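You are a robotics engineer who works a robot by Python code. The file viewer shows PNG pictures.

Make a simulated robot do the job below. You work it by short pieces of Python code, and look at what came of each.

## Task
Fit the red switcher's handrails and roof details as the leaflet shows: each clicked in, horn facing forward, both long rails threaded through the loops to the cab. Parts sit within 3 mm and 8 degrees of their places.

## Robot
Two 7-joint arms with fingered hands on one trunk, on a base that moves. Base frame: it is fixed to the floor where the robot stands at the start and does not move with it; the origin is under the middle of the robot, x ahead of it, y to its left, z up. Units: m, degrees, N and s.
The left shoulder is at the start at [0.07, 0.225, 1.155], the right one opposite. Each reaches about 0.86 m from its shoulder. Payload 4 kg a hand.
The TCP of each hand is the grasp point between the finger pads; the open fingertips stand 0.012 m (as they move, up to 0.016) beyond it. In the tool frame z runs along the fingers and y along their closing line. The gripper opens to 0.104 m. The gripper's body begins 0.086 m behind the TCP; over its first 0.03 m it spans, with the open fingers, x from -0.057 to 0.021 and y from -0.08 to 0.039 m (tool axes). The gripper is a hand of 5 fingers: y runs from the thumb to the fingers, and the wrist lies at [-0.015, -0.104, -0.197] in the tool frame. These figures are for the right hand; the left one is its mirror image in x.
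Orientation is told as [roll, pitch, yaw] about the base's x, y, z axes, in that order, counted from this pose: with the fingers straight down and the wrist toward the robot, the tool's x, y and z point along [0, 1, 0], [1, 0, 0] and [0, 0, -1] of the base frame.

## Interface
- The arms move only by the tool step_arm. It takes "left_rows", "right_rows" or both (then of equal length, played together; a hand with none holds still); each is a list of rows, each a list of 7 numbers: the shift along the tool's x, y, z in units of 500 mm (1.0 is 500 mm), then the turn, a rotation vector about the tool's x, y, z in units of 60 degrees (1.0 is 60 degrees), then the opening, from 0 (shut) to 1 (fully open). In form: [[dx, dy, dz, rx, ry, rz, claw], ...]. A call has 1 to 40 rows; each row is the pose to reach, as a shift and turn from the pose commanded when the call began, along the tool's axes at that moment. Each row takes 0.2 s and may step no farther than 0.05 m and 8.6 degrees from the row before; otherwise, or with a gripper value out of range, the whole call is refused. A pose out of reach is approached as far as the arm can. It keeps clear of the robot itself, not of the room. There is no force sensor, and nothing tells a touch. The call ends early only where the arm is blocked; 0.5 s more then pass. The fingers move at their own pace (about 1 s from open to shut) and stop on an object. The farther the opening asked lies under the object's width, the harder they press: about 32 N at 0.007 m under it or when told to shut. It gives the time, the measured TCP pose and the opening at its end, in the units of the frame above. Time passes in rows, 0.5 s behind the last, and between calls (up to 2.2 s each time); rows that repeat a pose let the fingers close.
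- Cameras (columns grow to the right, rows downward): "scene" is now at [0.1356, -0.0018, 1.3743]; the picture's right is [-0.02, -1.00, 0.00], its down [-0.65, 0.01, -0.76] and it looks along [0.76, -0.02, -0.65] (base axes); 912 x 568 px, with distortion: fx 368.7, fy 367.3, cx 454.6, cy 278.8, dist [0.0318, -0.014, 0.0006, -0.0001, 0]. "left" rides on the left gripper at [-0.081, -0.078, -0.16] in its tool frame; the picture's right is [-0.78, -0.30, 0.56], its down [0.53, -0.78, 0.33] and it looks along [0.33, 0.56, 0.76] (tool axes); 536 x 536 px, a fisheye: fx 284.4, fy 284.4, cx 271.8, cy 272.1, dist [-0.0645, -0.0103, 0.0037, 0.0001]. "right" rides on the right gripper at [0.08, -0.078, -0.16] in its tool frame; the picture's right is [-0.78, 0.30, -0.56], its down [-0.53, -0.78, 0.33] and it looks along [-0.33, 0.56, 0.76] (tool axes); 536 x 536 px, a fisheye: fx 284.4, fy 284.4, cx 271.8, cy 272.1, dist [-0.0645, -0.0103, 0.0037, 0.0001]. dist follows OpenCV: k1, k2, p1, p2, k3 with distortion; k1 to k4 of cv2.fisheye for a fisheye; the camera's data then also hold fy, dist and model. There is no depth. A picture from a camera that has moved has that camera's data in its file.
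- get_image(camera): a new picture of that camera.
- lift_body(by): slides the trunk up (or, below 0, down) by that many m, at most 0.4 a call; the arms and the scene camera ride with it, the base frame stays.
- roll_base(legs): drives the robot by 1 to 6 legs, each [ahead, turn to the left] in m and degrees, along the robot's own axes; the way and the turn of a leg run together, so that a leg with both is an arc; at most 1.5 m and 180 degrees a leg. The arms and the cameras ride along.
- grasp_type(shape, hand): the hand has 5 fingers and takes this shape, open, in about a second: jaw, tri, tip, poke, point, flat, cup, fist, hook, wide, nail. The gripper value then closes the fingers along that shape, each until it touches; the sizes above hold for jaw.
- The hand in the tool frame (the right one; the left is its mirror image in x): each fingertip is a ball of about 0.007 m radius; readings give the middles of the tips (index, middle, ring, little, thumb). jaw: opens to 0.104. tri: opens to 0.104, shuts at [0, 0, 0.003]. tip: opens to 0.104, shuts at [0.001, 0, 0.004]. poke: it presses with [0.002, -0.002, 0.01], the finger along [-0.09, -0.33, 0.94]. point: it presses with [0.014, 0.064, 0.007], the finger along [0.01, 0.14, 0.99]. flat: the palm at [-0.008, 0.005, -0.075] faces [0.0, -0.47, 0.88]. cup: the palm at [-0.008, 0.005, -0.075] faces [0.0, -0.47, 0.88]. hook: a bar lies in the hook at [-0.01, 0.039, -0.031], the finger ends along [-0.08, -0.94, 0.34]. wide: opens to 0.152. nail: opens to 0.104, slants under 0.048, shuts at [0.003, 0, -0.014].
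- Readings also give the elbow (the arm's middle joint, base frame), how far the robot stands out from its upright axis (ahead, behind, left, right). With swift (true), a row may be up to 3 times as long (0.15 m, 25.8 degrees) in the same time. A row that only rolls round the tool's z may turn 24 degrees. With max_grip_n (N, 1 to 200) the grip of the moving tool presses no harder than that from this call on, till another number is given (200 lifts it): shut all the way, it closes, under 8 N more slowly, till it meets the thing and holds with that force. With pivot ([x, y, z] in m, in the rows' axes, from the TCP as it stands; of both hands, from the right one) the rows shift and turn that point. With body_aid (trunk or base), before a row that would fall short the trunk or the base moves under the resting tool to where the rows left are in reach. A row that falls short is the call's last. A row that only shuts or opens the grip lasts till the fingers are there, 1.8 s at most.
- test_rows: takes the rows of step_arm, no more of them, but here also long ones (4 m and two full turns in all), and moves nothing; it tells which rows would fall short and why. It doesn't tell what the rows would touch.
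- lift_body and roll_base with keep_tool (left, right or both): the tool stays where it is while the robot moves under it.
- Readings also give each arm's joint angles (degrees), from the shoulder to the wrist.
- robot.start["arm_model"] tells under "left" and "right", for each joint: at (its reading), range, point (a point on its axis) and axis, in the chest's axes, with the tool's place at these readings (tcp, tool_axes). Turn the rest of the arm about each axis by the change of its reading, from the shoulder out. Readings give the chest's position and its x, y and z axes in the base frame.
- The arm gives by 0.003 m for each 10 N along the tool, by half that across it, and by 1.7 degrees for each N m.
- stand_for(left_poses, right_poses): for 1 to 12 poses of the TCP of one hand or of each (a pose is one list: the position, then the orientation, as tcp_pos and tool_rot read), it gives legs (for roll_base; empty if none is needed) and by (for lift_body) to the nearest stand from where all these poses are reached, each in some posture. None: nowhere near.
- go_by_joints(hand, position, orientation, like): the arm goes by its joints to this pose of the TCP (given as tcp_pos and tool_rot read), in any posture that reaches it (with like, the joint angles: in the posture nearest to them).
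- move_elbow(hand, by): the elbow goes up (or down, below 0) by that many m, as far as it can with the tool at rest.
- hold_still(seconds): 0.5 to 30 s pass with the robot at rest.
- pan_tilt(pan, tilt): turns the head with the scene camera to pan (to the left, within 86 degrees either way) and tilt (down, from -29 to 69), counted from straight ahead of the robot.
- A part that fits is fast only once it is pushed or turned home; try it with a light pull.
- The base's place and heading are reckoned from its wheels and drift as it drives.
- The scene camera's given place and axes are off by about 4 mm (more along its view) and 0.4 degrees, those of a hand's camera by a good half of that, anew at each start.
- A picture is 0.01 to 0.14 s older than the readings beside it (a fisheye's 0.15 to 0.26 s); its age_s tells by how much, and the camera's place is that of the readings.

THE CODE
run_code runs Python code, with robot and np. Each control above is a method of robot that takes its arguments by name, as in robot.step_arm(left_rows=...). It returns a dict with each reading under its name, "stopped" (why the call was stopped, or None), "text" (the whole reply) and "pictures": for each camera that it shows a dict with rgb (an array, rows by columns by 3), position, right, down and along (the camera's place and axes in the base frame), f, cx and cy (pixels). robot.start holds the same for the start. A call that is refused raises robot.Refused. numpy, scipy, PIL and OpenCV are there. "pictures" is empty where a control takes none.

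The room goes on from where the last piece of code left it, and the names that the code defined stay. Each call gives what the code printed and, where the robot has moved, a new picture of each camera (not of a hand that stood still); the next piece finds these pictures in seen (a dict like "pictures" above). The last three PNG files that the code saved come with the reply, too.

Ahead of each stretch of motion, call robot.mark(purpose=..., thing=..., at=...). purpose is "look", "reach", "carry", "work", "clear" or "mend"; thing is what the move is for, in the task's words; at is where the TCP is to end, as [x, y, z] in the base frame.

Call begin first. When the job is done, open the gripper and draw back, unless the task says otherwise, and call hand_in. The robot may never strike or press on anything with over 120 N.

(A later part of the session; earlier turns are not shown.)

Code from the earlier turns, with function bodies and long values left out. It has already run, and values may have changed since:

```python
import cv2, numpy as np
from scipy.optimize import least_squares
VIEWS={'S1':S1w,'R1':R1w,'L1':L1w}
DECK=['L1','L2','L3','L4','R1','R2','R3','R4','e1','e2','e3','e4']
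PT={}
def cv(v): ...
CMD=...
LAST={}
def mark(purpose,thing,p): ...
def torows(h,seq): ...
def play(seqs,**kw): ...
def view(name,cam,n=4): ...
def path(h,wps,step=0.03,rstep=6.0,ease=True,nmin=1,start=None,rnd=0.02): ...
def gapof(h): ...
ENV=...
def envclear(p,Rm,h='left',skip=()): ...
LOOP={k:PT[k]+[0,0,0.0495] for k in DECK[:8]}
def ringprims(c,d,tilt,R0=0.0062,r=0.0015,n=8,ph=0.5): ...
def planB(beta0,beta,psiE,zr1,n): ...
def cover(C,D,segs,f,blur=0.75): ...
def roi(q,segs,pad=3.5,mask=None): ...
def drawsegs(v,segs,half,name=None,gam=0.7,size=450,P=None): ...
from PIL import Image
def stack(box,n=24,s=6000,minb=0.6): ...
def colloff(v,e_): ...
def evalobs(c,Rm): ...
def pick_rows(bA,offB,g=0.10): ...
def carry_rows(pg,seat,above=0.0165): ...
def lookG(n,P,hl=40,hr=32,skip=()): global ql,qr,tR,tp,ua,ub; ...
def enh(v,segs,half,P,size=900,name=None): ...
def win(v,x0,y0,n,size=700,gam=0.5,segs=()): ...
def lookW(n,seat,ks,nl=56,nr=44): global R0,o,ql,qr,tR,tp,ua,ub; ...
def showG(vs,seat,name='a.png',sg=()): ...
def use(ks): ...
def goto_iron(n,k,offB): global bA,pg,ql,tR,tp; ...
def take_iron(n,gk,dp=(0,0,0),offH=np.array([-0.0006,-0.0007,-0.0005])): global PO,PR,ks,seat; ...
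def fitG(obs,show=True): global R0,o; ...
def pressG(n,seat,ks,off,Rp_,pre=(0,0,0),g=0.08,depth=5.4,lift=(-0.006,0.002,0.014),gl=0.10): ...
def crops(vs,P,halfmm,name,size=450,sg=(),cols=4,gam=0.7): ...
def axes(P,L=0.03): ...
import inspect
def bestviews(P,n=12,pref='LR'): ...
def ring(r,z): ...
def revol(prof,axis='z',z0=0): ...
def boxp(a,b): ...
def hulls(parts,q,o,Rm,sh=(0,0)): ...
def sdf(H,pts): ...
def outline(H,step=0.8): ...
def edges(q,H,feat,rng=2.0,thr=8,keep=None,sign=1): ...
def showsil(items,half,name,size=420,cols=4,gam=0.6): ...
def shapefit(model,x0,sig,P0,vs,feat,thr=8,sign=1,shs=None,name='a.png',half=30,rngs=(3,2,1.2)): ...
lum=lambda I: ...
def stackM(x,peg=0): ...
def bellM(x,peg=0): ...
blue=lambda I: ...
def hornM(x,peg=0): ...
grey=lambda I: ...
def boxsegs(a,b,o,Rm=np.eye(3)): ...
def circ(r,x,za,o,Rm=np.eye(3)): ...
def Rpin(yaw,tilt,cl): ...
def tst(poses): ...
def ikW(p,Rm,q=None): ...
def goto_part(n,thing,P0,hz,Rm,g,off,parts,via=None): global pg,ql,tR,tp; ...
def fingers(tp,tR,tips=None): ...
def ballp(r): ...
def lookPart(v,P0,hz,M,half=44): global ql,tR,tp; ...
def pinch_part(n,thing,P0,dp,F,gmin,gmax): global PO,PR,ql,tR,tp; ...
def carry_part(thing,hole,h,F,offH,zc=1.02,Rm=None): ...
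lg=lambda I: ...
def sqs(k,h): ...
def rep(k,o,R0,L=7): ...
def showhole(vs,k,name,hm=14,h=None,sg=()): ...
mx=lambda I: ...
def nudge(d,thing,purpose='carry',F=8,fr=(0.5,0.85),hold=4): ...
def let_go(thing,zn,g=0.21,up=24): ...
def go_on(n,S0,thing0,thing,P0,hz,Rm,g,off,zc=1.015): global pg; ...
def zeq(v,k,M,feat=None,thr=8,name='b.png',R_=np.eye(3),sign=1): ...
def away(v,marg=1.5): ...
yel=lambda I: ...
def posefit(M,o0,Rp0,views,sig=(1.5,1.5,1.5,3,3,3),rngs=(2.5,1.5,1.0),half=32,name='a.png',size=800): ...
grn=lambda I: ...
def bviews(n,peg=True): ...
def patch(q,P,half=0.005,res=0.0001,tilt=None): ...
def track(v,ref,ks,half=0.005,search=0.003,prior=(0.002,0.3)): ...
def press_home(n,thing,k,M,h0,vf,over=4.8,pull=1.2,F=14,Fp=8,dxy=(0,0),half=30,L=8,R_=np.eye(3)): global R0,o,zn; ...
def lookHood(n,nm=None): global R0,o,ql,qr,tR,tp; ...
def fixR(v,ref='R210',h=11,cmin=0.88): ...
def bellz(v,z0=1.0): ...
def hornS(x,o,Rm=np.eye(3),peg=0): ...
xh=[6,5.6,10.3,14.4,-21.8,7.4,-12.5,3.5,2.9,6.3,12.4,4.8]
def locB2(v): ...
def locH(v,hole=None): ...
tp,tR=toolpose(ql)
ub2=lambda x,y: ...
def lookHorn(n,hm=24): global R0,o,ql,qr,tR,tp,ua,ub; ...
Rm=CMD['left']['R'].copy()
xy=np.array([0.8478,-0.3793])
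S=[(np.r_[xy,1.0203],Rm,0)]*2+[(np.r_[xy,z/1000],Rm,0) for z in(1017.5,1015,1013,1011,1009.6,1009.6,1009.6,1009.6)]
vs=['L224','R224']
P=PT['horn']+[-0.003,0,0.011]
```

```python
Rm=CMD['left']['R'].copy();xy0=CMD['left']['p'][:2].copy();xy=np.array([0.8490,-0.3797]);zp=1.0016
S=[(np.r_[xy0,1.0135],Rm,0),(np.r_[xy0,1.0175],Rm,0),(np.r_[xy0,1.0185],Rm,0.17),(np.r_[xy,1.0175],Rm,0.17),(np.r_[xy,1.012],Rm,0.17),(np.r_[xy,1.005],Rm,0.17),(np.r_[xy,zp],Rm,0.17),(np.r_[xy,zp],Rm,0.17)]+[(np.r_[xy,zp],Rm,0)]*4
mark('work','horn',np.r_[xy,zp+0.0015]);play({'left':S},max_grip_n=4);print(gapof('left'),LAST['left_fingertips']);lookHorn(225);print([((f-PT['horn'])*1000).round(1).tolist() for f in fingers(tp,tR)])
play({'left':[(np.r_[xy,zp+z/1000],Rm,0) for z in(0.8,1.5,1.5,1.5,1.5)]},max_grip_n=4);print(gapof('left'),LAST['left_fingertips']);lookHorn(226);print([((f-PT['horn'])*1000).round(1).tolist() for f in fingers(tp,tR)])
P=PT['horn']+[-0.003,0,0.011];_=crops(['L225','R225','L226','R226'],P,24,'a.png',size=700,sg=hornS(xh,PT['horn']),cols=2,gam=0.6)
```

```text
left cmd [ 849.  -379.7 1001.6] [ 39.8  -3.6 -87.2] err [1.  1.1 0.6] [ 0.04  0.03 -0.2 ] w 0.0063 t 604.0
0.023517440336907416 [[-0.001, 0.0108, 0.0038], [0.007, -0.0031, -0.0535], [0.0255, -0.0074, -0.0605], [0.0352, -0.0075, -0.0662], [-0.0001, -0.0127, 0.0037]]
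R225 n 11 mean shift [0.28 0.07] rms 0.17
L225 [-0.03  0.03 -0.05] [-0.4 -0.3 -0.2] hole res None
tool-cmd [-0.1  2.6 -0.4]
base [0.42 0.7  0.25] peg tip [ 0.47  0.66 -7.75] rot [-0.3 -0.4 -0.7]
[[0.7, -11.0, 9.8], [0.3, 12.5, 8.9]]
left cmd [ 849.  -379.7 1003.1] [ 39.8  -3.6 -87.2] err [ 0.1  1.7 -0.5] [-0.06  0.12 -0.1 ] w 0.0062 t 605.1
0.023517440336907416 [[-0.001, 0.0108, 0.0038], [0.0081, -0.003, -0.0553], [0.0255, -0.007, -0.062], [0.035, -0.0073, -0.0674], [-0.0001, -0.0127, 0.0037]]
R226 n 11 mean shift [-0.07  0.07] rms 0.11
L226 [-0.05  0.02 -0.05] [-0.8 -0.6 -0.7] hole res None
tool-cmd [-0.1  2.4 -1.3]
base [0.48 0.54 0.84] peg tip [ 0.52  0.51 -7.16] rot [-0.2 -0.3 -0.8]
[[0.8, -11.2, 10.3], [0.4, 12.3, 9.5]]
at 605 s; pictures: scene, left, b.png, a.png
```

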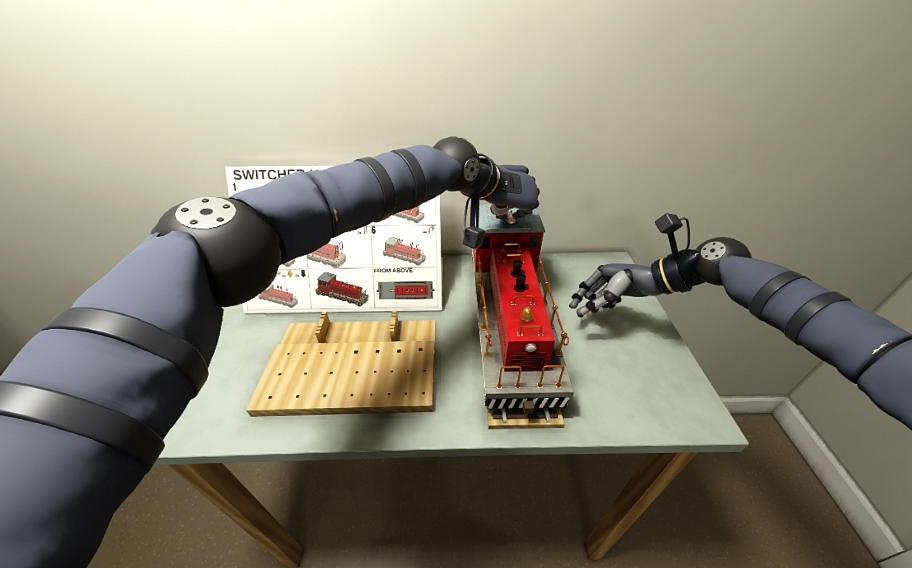

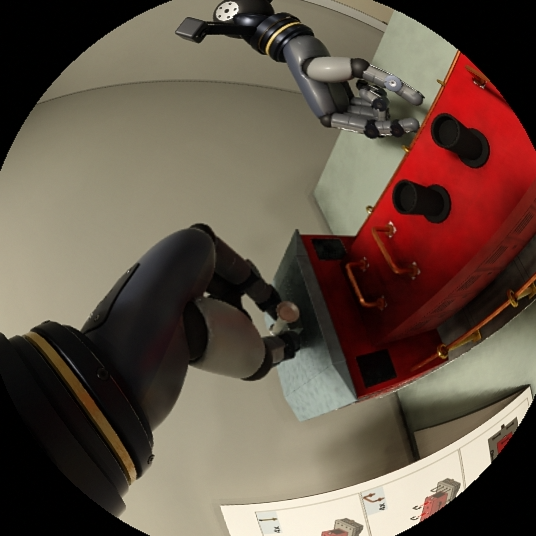

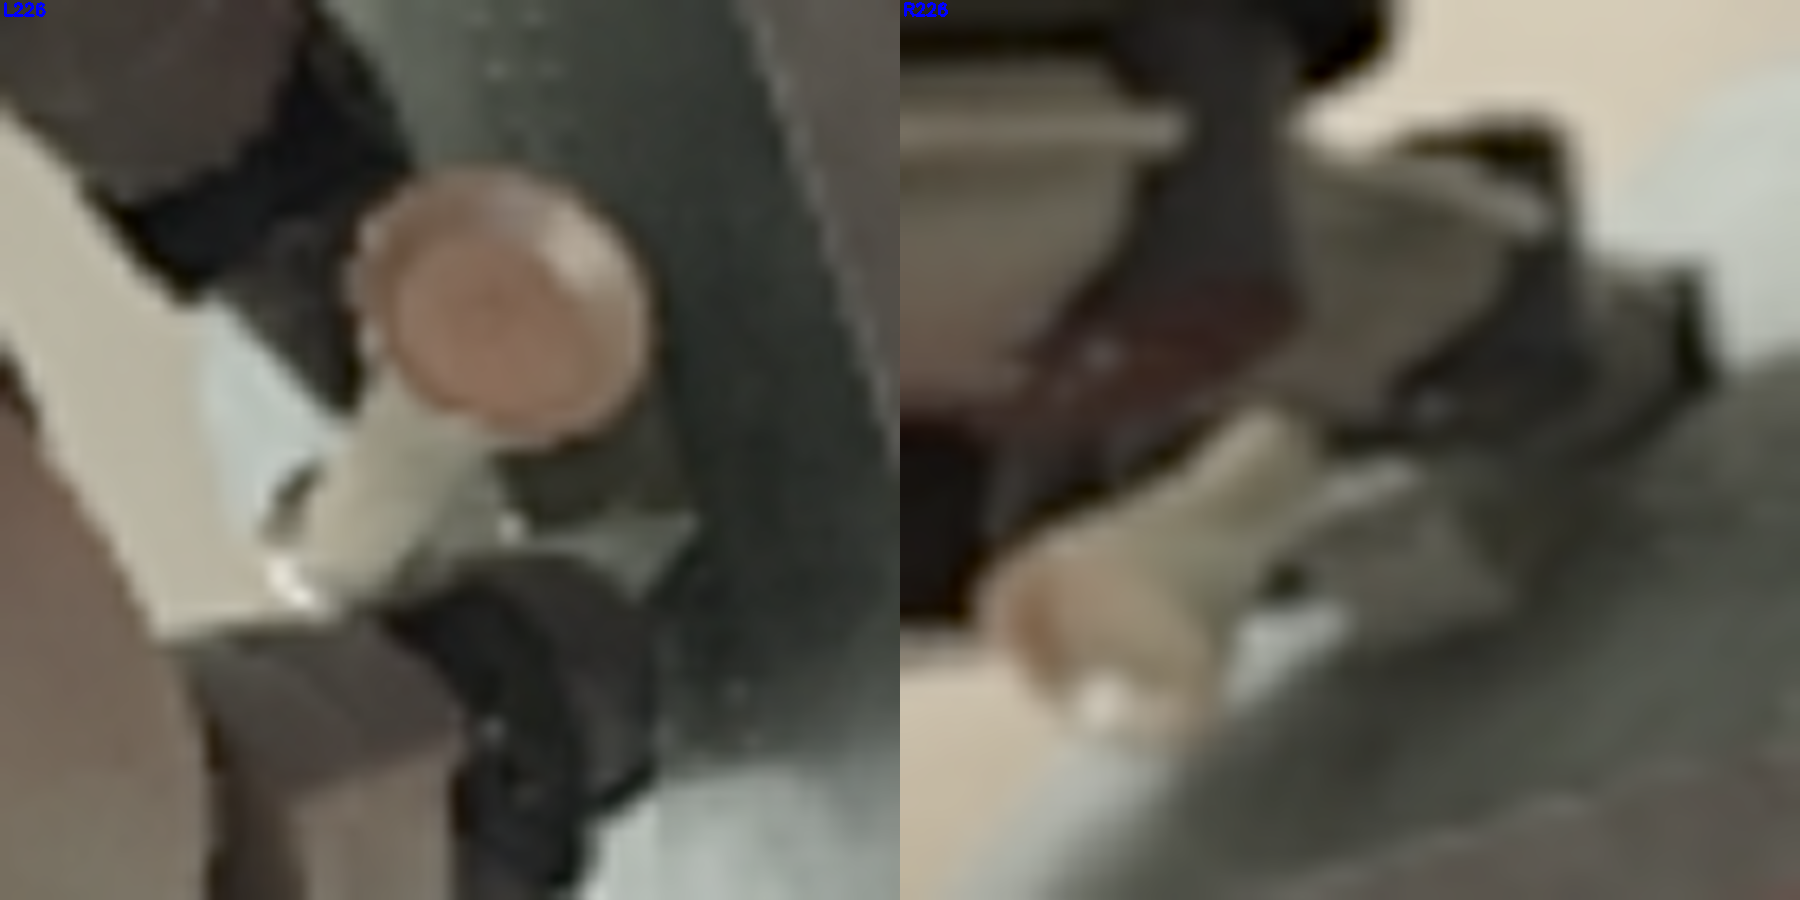

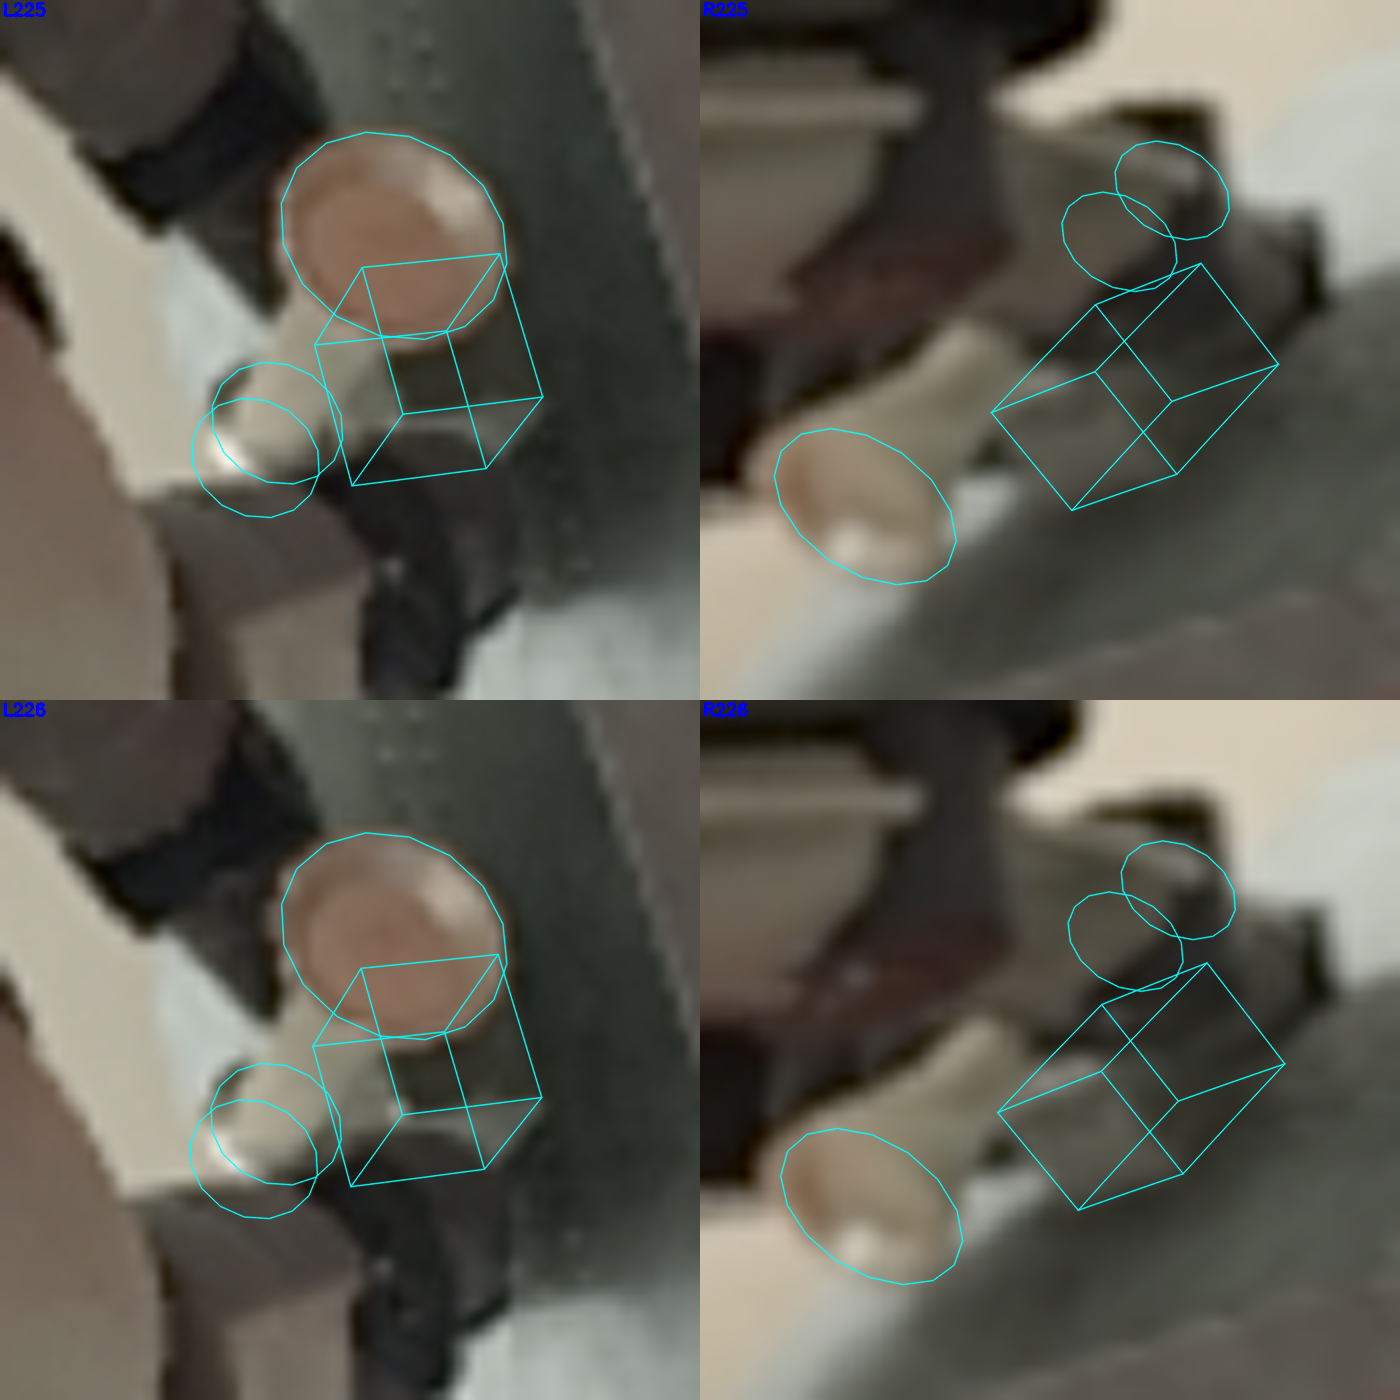

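```python
use(['horn']);ENV['horn']=(PT['horn']+[-0.022,-0.0075,0],PT['horn']+[0.013,0.0075,0.022])
Rm=CMD['left']['R'].copy();S=let_go('horn',1.0017,g=0.19,up=28)
Rend=Rpin(-75,18,[-0.06,1,0.04]);pend=np.array([0.715,-0.215,1.025])
S+=path('left',[(np.array([0.825,-0.335,1.045]),Rm,0.3),(pend,Rend,0.5)],step=0.04,start=S[-1]);S+=[S[-1]]*3
print([min((v,k_) for k_,v in envclear(p,R_).items() if k_!='parts') for p,R_,_ in S[5:-3]])
t=robot.test_rows(left_rows=torows('left',S))['text'];print(t[:30])
if t.startswith('every'):
    mark('clear','horn',pend);play({'left':S});view('L227','left',8);view('R227','right',8);fixR('R227');view('S227','scene',6)
    Image.fromarray(cv('L227')['f32'].clip(0,255).astype(np.uint8)).resize((1340,1340),Image.BICUBIC).save('a.png');Image.fromarray(cv('R227')['f32'].clip(0,255).astype(np.uint8)).resize((1340,1340),Image.BICUBIC).save('b.png')
```

```text
[(10, 'horn'), (15, 'horn'), (29, 'horn'), (47, 'roof2'), (60, 'roof'), (81, 'roof'), (104, 'stL'), (112, 'stL'), (118, 'stL')]
every row is in reach
left fin
left cmd [ 715. -215. 1025.] [ 17.9  -3.2 -72.4] err [0.6 0.2 0.5] [0.14 0.   0.14] w 0.0508 t 609.4
R227 n 12 mean shift [-0.17 -0.33] rms 0.08
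at 609 s; pictures: scene, left, a.png, b.png
```

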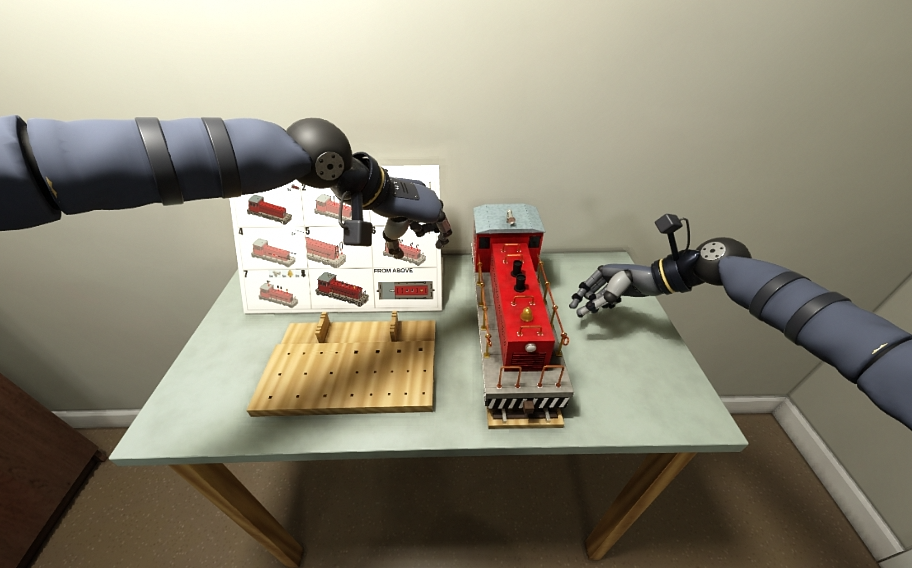

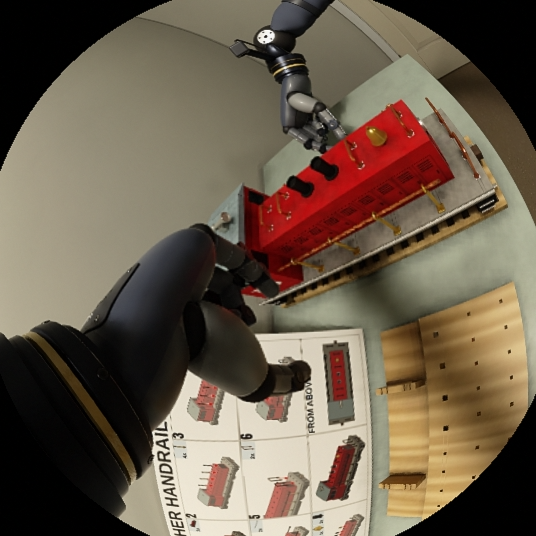

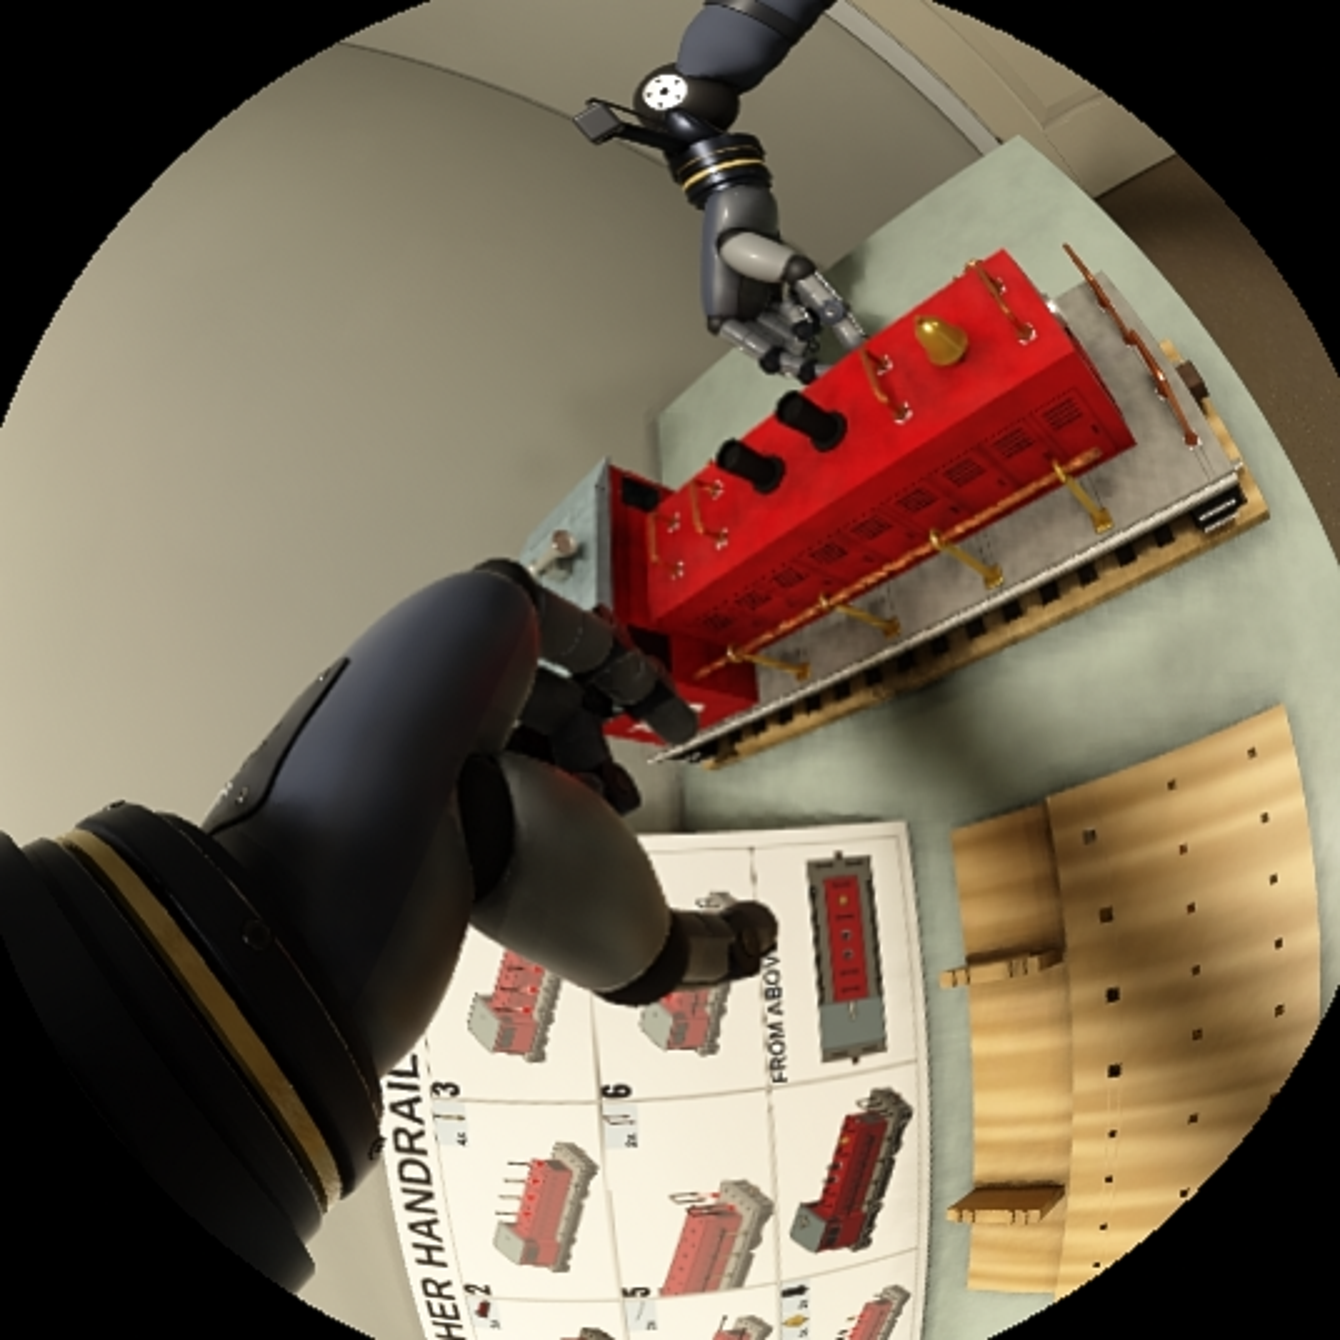

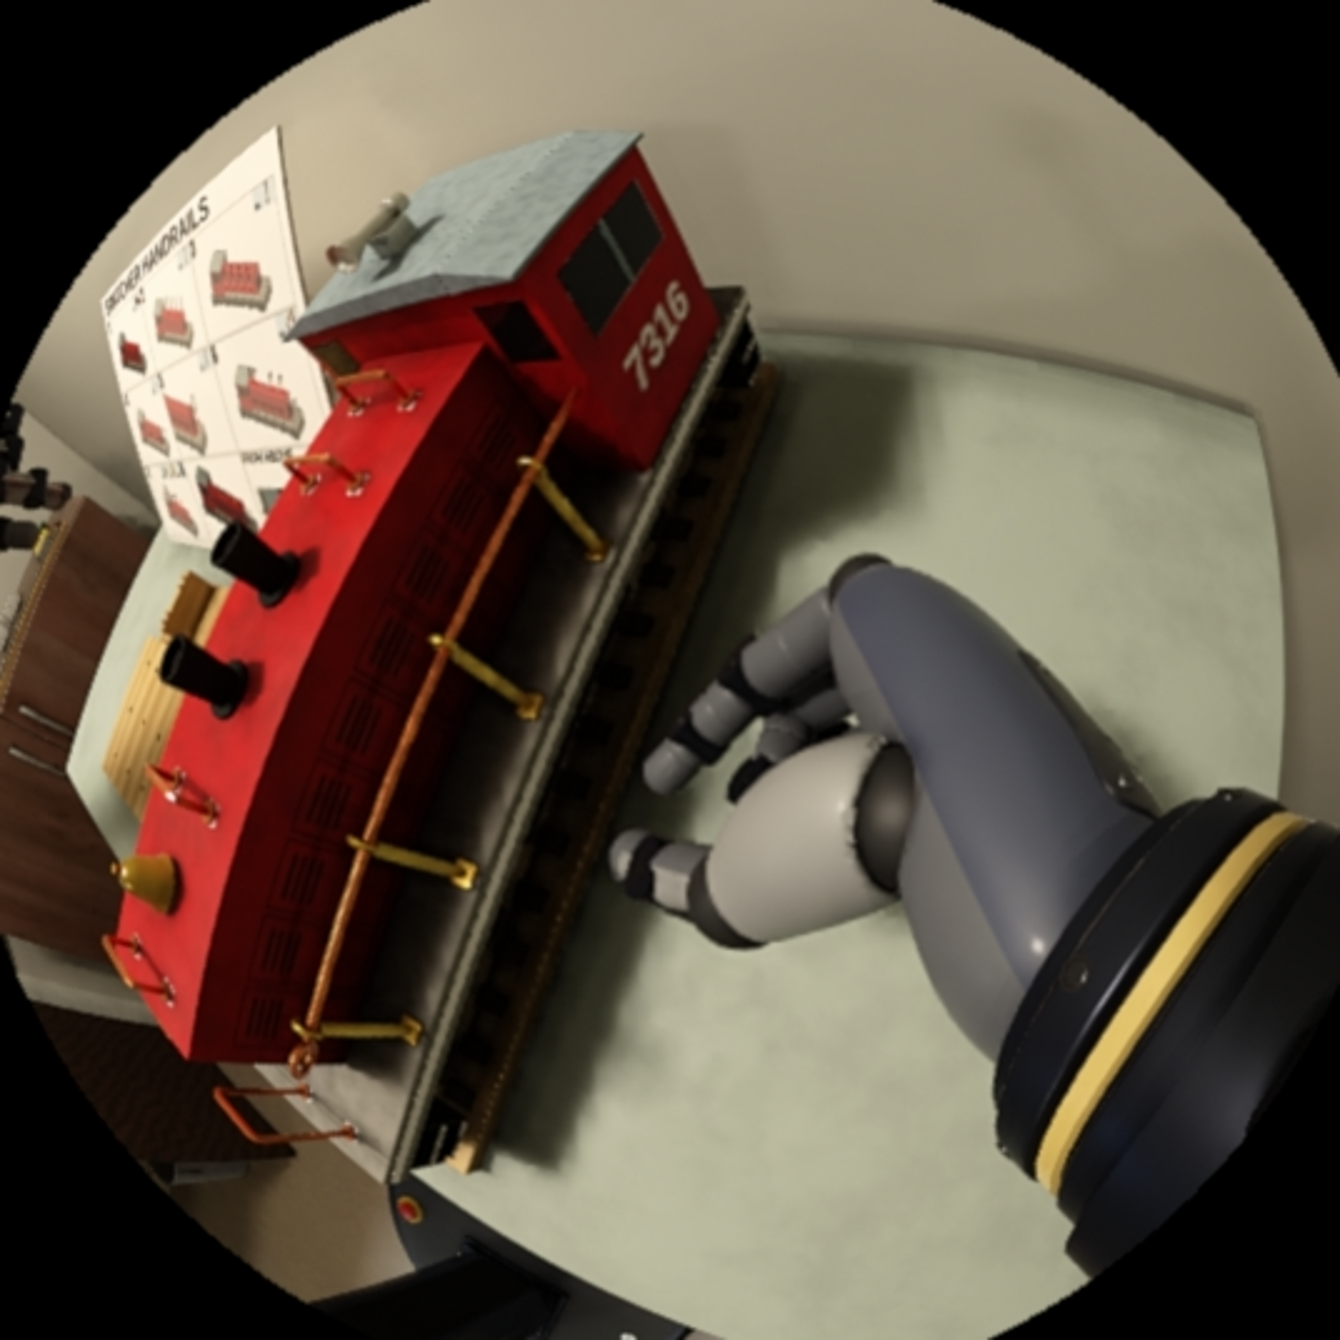

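```python
print({k:(PT[k]*1000).round(1).tolist() for k in DECK})
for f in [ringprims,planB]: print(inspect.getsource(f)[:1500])
its=locH('L227');
RL_=np.array([0.602,PT['L1'][1],0.927]);RR_=np.array([0.602,PT['R1'][1],0.927])
for P in(RL_,RR_): print([(round(x[0]*1000),x[1],x[2]) for x in bestviews(P,200) if x[1][1:].isdigit() and int(x[1][1:])>=186][:14])
```

```text
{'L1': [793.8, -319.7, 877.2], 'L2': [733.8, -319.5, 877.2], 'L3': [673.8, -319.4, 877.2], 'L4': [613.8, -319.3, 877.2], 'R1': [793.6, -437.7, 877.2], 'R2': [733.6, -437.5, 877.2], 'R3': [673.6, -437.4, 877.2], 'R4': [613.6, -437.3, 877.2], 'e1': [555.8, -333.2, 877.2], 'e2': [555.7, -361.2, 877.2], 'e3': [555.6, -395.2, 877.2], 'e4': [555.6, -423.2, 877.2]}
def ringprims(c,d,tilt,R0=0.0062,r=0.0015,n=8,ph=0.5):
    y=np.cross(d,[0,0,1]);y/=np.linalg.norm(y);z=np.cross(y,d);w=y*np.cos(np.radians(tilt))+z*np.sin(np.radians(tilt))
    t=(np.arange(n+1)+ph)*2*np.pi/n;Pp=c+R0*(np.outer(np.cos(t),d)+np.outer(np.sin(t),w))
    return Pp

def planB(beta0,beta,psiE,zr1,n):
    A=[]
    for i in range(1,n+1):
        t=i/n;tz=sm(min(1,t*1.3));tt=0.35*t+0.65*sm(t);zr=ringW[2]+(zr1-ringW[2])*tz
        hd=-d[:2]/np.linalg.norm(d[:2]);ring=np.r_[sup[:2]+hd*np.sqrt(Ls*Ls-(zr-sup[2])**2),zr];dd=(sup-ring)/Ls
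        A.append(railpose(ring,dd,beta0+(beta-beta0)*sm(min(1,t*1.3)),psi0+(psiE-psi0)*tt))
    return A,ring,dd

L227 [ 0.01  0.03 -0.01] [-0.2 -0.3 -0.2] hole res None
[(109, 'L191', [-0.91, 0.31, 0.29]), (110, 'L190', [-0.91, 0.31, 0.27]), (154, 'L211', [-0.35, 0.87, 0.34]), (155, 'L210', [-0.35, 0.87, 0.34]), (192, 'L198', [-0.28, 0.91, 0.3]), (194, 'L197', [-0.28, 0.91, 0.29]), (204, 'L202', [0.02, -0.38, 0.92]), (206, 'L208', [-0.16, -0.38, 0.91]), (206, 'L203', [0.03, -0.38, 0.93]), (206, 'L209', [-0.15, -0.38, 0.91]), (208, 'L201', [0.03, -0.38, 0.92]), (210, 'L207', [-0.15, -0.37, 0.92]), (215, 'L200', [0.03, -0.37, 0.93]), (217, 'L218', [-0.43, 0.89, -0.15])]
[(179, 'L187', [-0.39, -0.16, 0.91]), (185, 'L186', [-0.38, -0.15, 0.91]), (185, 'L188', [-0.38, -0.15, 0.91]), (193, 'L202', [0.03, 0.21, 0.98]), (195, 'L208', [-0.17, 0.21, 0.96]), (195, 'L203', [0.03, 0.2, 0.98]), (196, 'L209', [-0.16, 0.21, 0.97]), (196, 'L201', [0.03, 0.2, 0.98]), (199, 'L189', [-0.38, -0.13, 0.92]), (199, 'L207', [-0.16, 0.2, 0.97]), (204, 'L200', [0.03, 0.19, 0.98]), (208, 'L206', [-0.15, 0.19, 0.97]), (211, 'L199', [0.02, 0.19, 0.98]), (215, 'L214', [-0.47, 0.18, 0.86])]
at 609 s; pictures: none, as the robot has not moved
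```

```python
uL=crops(['L191','L211','L203','L209','L215','L218','L227','S227'],RL_,20,'a.png',size=420,gam=0.55)
uR=crops(['L187','L203','L209','L189','L199','L215','R227','S227'],RR_,20,'b.png',size=420,gam=0.55)
A=stack((0.0,0.36,0.36,0.68),n=16,s=7000);B=stack((0.66,0.72,1.0,0.95),n=20,s=9000);h=max(A.shape[0],B.shape[0]);pad=lambda I:np.pad(I,((0,h-I.shape[0]),(0,0),(0,0)))
Image.fromarray(np.hstack([pad(A),pad(B)])).save('c.png')
```

```text
11 [(0.79, 'L55'), (0.79, 'L54'), (0.77, 'R25'), (0.76, 'R26')]
17 [(0.94, 'L101'), (0.71, 'R4'), (0.7, 'R8'), (0.63, 'R27')]
at 609 s; pictures: a.png, b.png
```

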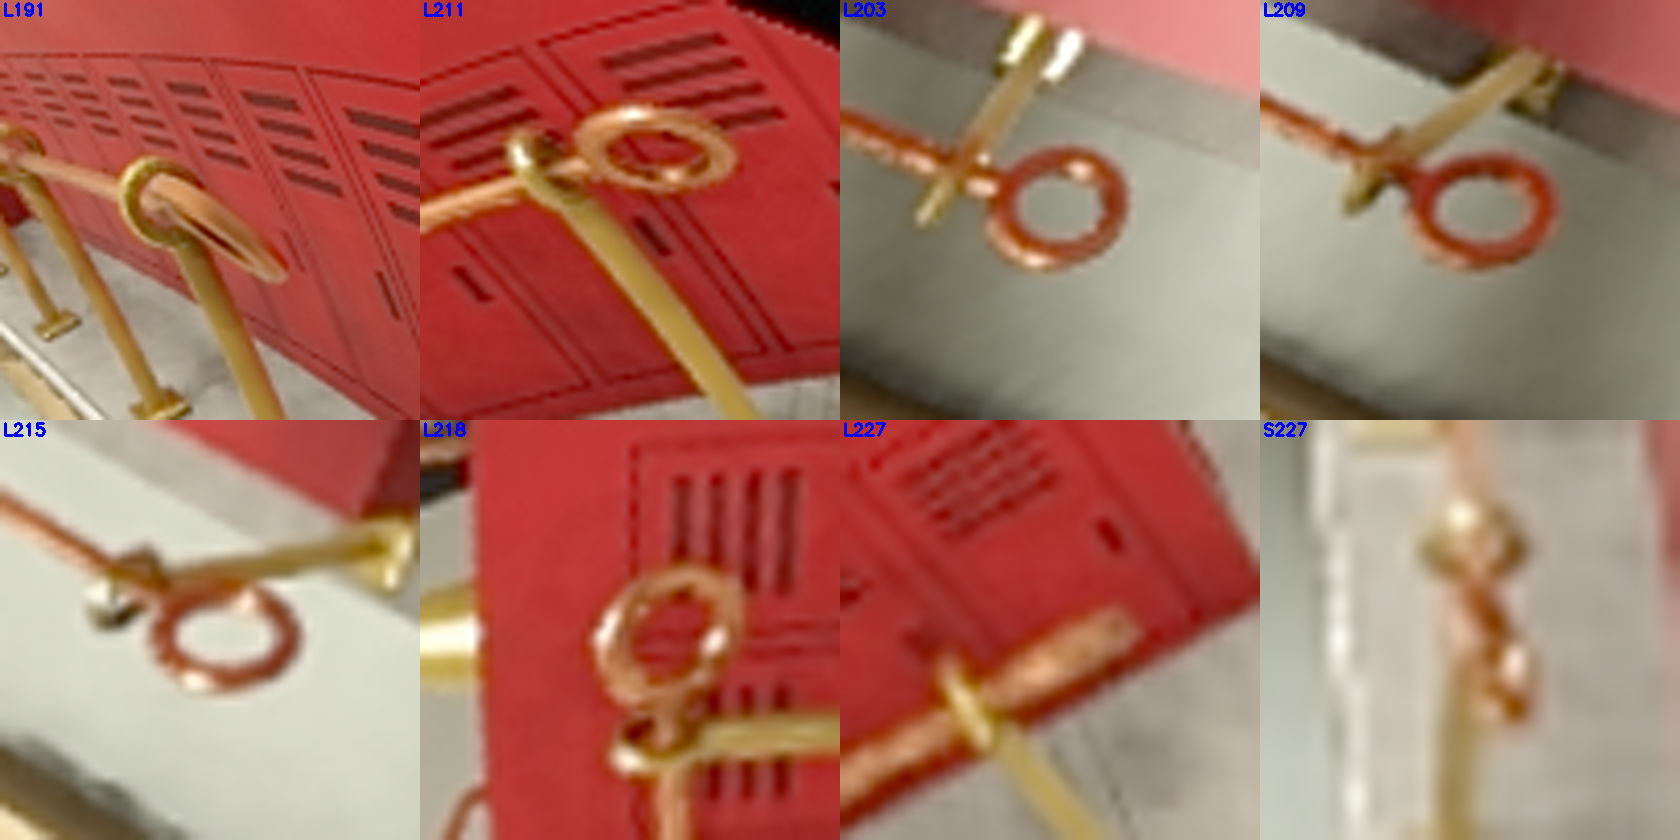

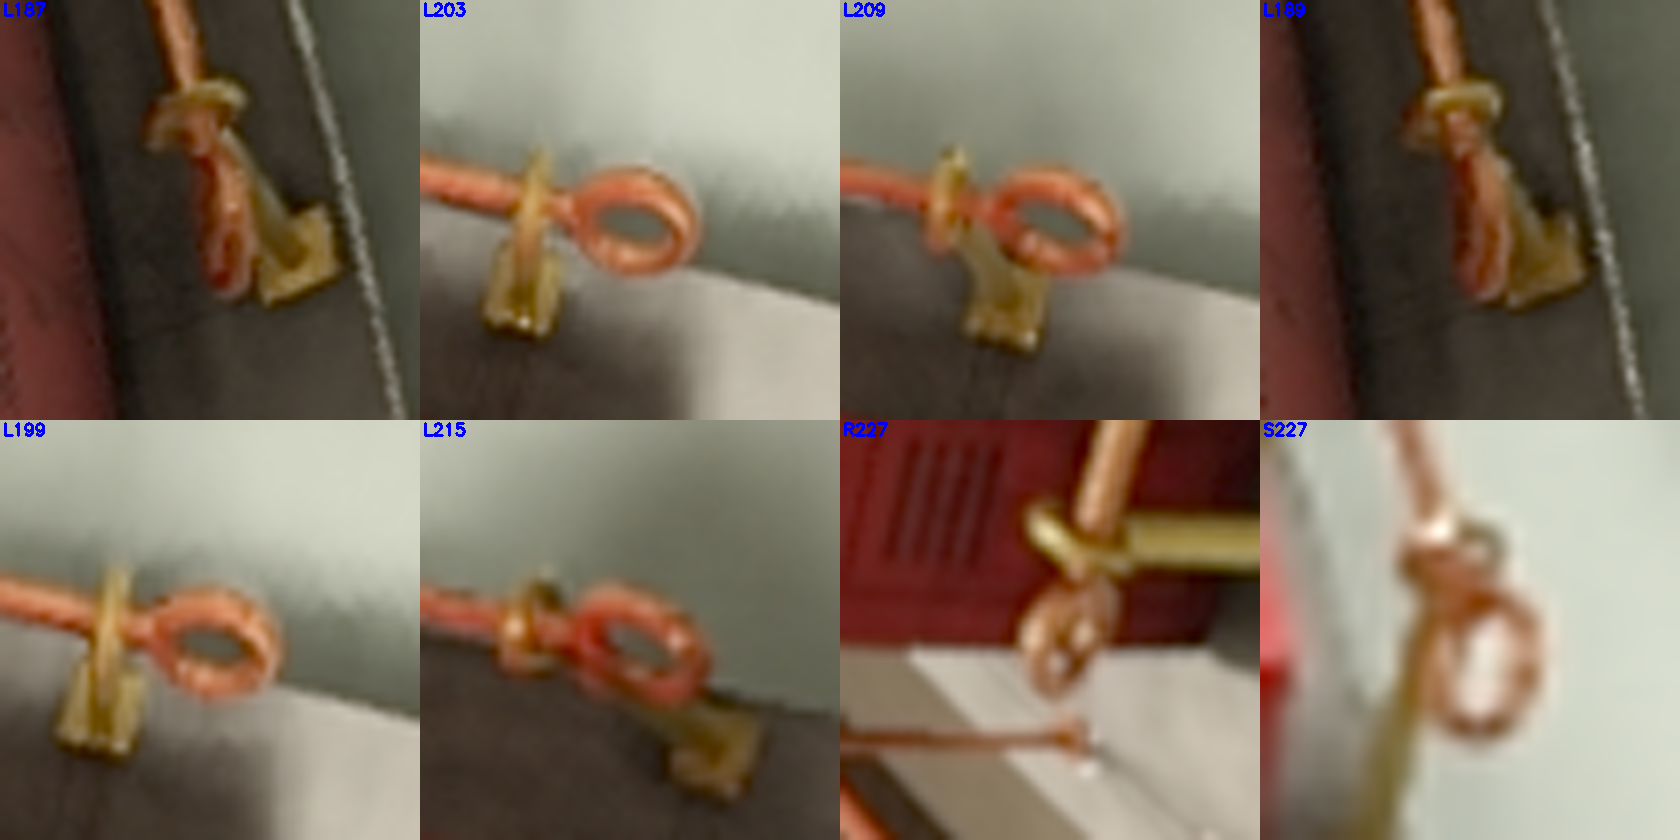

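```python
Image.fromarray(A).save('a.png');Image.fromarray(B).resize((1300,int(1300*B.shape[0]/B.shape[1])),Image.BICUBIC).save('b.png')
print(A.shape,B.shape,[k for k in VIEWS][:40])
_=crops(['R4','R8','L43','L49'],np.array([0.733,0.03,0.838]),45,'c.png',size=420,gam=0.7)
```

```text
(659, 1051, 3) (609, 1276, 3) ['S1', 'R1', 'L1', 'R2', 'S2', 'L2', 'R3', 'S3', 'L3', 'R4', 'L4', 'R5', 'R6', 'R7', 'R8', 'R9', 'R10', 'R11', 'L11', 'R12', 'S12', 'R13', 'S13', 'R14', 'S14', 'R15', 'S15', 'R16', 'S16', 'R17', 'R18', 'R19', 'R20', 'R21', 'R22', 'R23', 'R24', 'R25', 'R26', 'R27']
at 609 s; pictures: a.png, b.png, c.png
```

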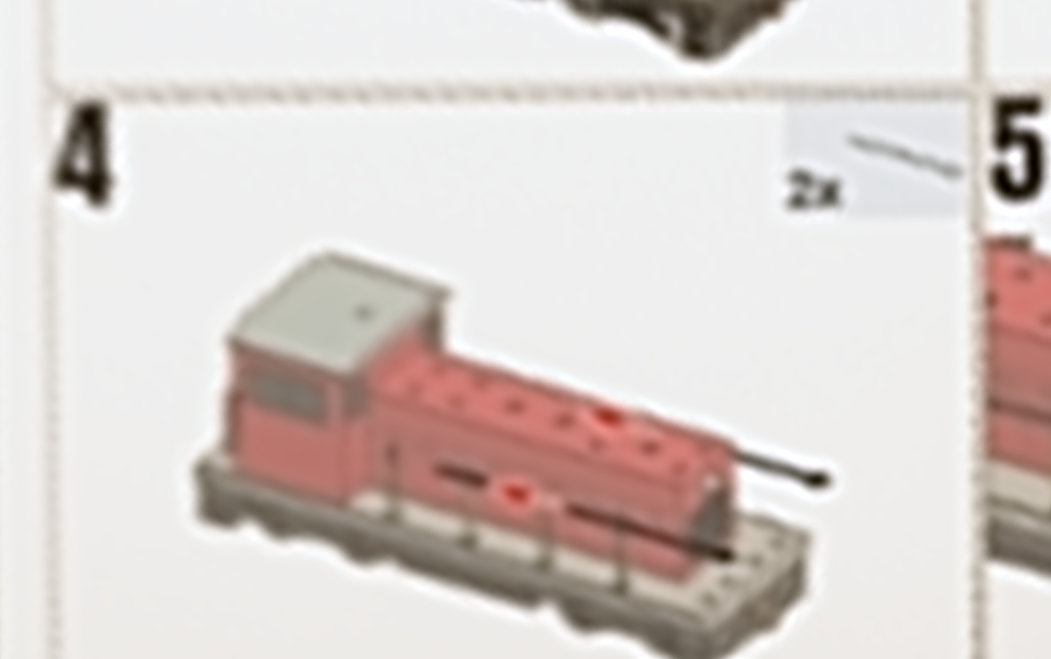

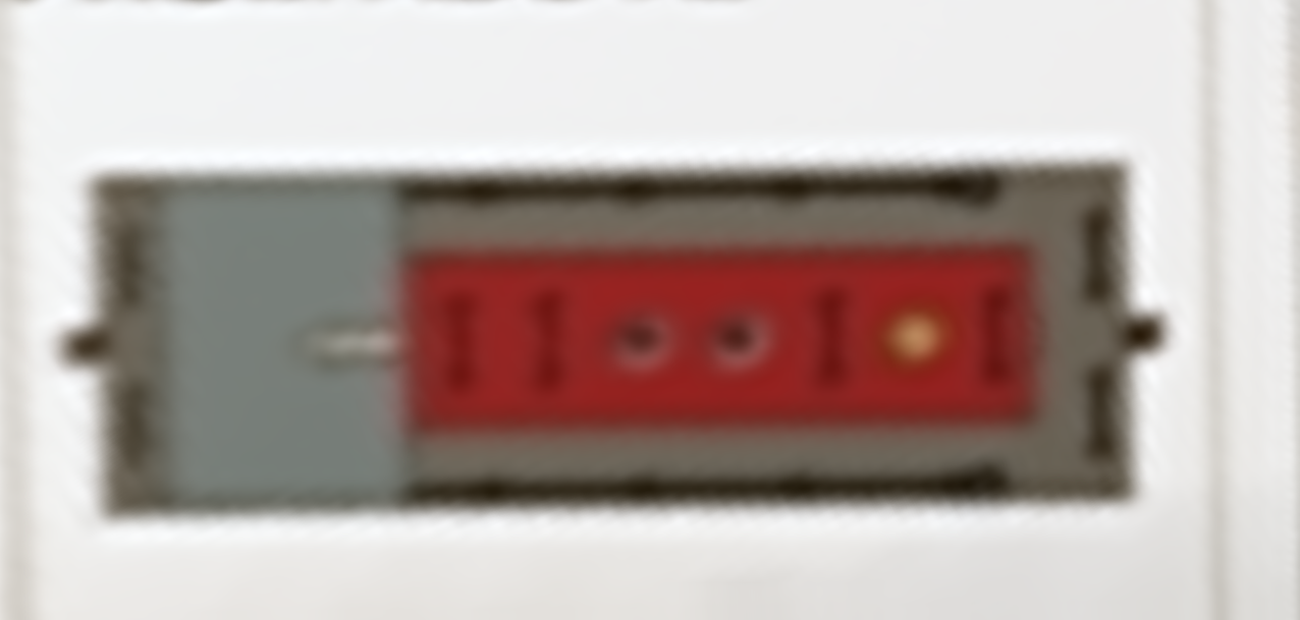

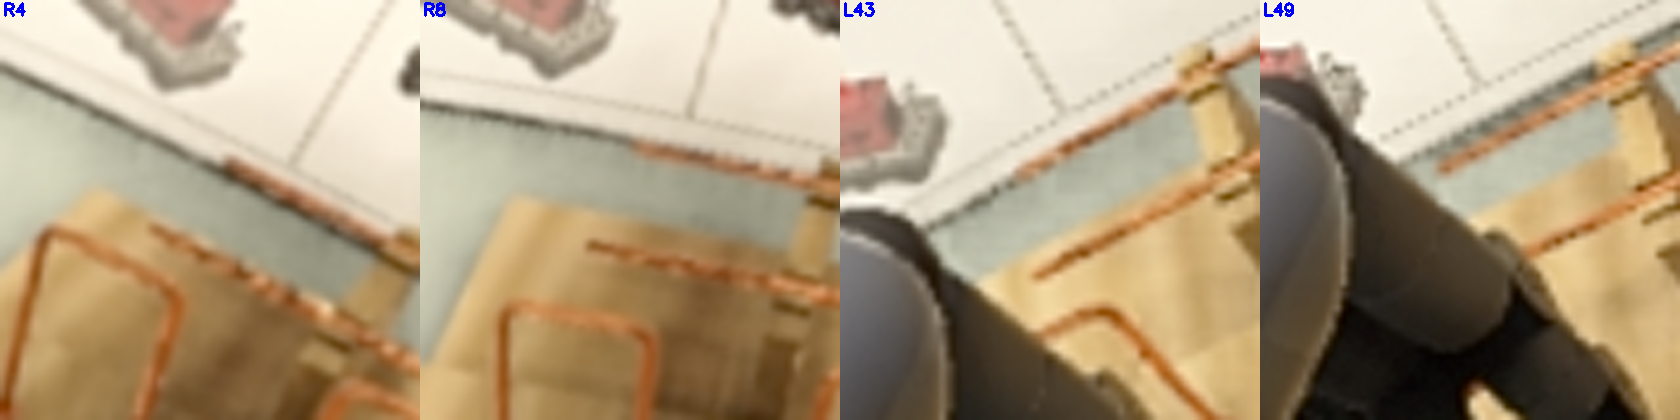

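```python
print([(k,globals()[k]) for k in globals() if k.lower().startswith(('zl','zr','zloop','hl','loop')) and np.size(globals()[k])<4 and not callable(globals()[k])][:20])
```

```text
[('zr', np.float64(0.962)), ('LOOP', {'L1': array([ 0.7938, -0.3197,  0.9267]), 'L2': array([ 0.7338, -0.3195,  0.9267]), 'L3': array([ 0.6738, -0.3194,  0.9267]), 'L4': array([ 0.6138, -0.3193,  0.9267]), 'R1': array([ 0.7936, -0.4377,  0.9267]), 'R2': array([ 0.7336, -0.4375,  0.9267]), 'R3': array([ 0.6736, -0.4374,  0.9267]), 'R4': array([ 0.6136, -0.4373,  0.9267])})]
at 609 s; pictures: none, as the robot has not moved
```

```python
SG={'L':1,'R':-1}
def ringSegs(side,u,dv,dz,th,off=np.zeros(3),st=True):
    K=LOOP[side+'4'];c=np.array([u/1000,K[1]+dv/1000,K[2]+dz/1000])+off;w=np.array([0,SG[side]*np.cos(np.radians(th)),np.sin(np.radians(th))]);t=np.linspace(0,2*np.pi,17)
    P=c+0.0061*(np.outer(np.cos(t),[1,0,0])+np.outer(np.sin(t),w));sg=[(a,b,0.00135) for a,b in zip(P,P[1:])]+[(P[0],c+[0.035,0,0],0.00145)]
    if st:
        Q=K+off+0.0040*(np.outer(np.cos(t[::2]),[0,1,0])+np.outer(np.sin(t[::2]),[0,0,1]));sg+=[(a,b,0.001) for a,b in zip(Q,Q[1:])]+[(K+off-[0,0,0.004],K+off-[0,0,0.022],0.0016)]
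    return sg
fy=lambda c:np.c_[c[:,0],c[:,1],c[:,2]]
def ringfit(side,vs,x0,sig=(1.5,1,1,15),so=0.6,name='a.png',size=420,cols=4,mask=None,feat=None):
    qs=[cv(v) for v in vs];x=np.r_[x0,np.zeros(3*len(vs))];xi=x.copy();sg_=np.r_[sig,np.full(3*len(vs),so)];md=lambda x,i:ringSegs(side,*x[:4],off=x[4+3*i:7+3*i]/1000)
    for it in range(2):
        R_=[]
        for i,q in enumerate(qs):
            px,D=roi(q,md(x,i),3.0,mask);y=(feat or fy)(q['f32'][px[:,1],px[:,0]].astype(float));c=(px-px.mean(0))/20;R_.append((q,D,(y-y.mean(0))/y.std(),np.c_[np.ones(len(px)),c,c*c,c[:,0]*c[:,1]]))
        def res(z,info=False):
            o_=[];cc=[]
            for i,(q,D,y,Bs) in enumerate(R_):
                sg=md(xi+z*sg_,i);A_=np.c_[cover(q['position'],D,sg[:17],q['f'],0.8),cover(q['position'],D,sg[17:],q['f'],0.8),Bs];e=y-A_@np.linalg.lstsq(A_,y,rcond=None)[0];o_.append(e.ravel());cc.append(round(float(1-e.var()/y.var()),2))
            return cc if info else np.r_[np.concatenate(o_),z]
        z=least_squares(res,(x-xi)/sg_,loss='soft_l1',max_nfev=15).x;x=xi+z*sg_
    print(side,'u,dv,dz,theta',x[:4].round(2),res(z,True))
    ims=[drawsegs(v,md(x,i),int(0.018/np.linalg.norm(LOOP[side+'4']-q['position'])*q['f']),size=size,P=LOOP[side+'4']-[0.008,0,0],gam=0.55)[0] for i,(v,q) in enumerate(zip(vs,qs))]
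    while len(ims)%cols: ims.append(ims[0]*0)
    Image.fromarray(np.vstack([np.hstack(ims[i:i+cols]) for i in range(0,len(ims),cols)])).save(name);return x[:4]
xL=ringfit('L',['L203','L211','L218','L227'],[602,0,-1.3,52],name='a.png')
xR=ringfit('R',['L203','L209','L187','R227'],[602,0,-1.3,62],name='b.png')
```

```text
L u,dv,dz,theta [602.26  -0.46  -0.88  63.48] [0.42, 0.46, 0.44, 0.7]
R u,dv,dz,theta [601.97  -0.55   0.65  69.44] [0.58, 0.73, 0.59, 0.48]
at 609 s; pictures: a.png, b.png
```

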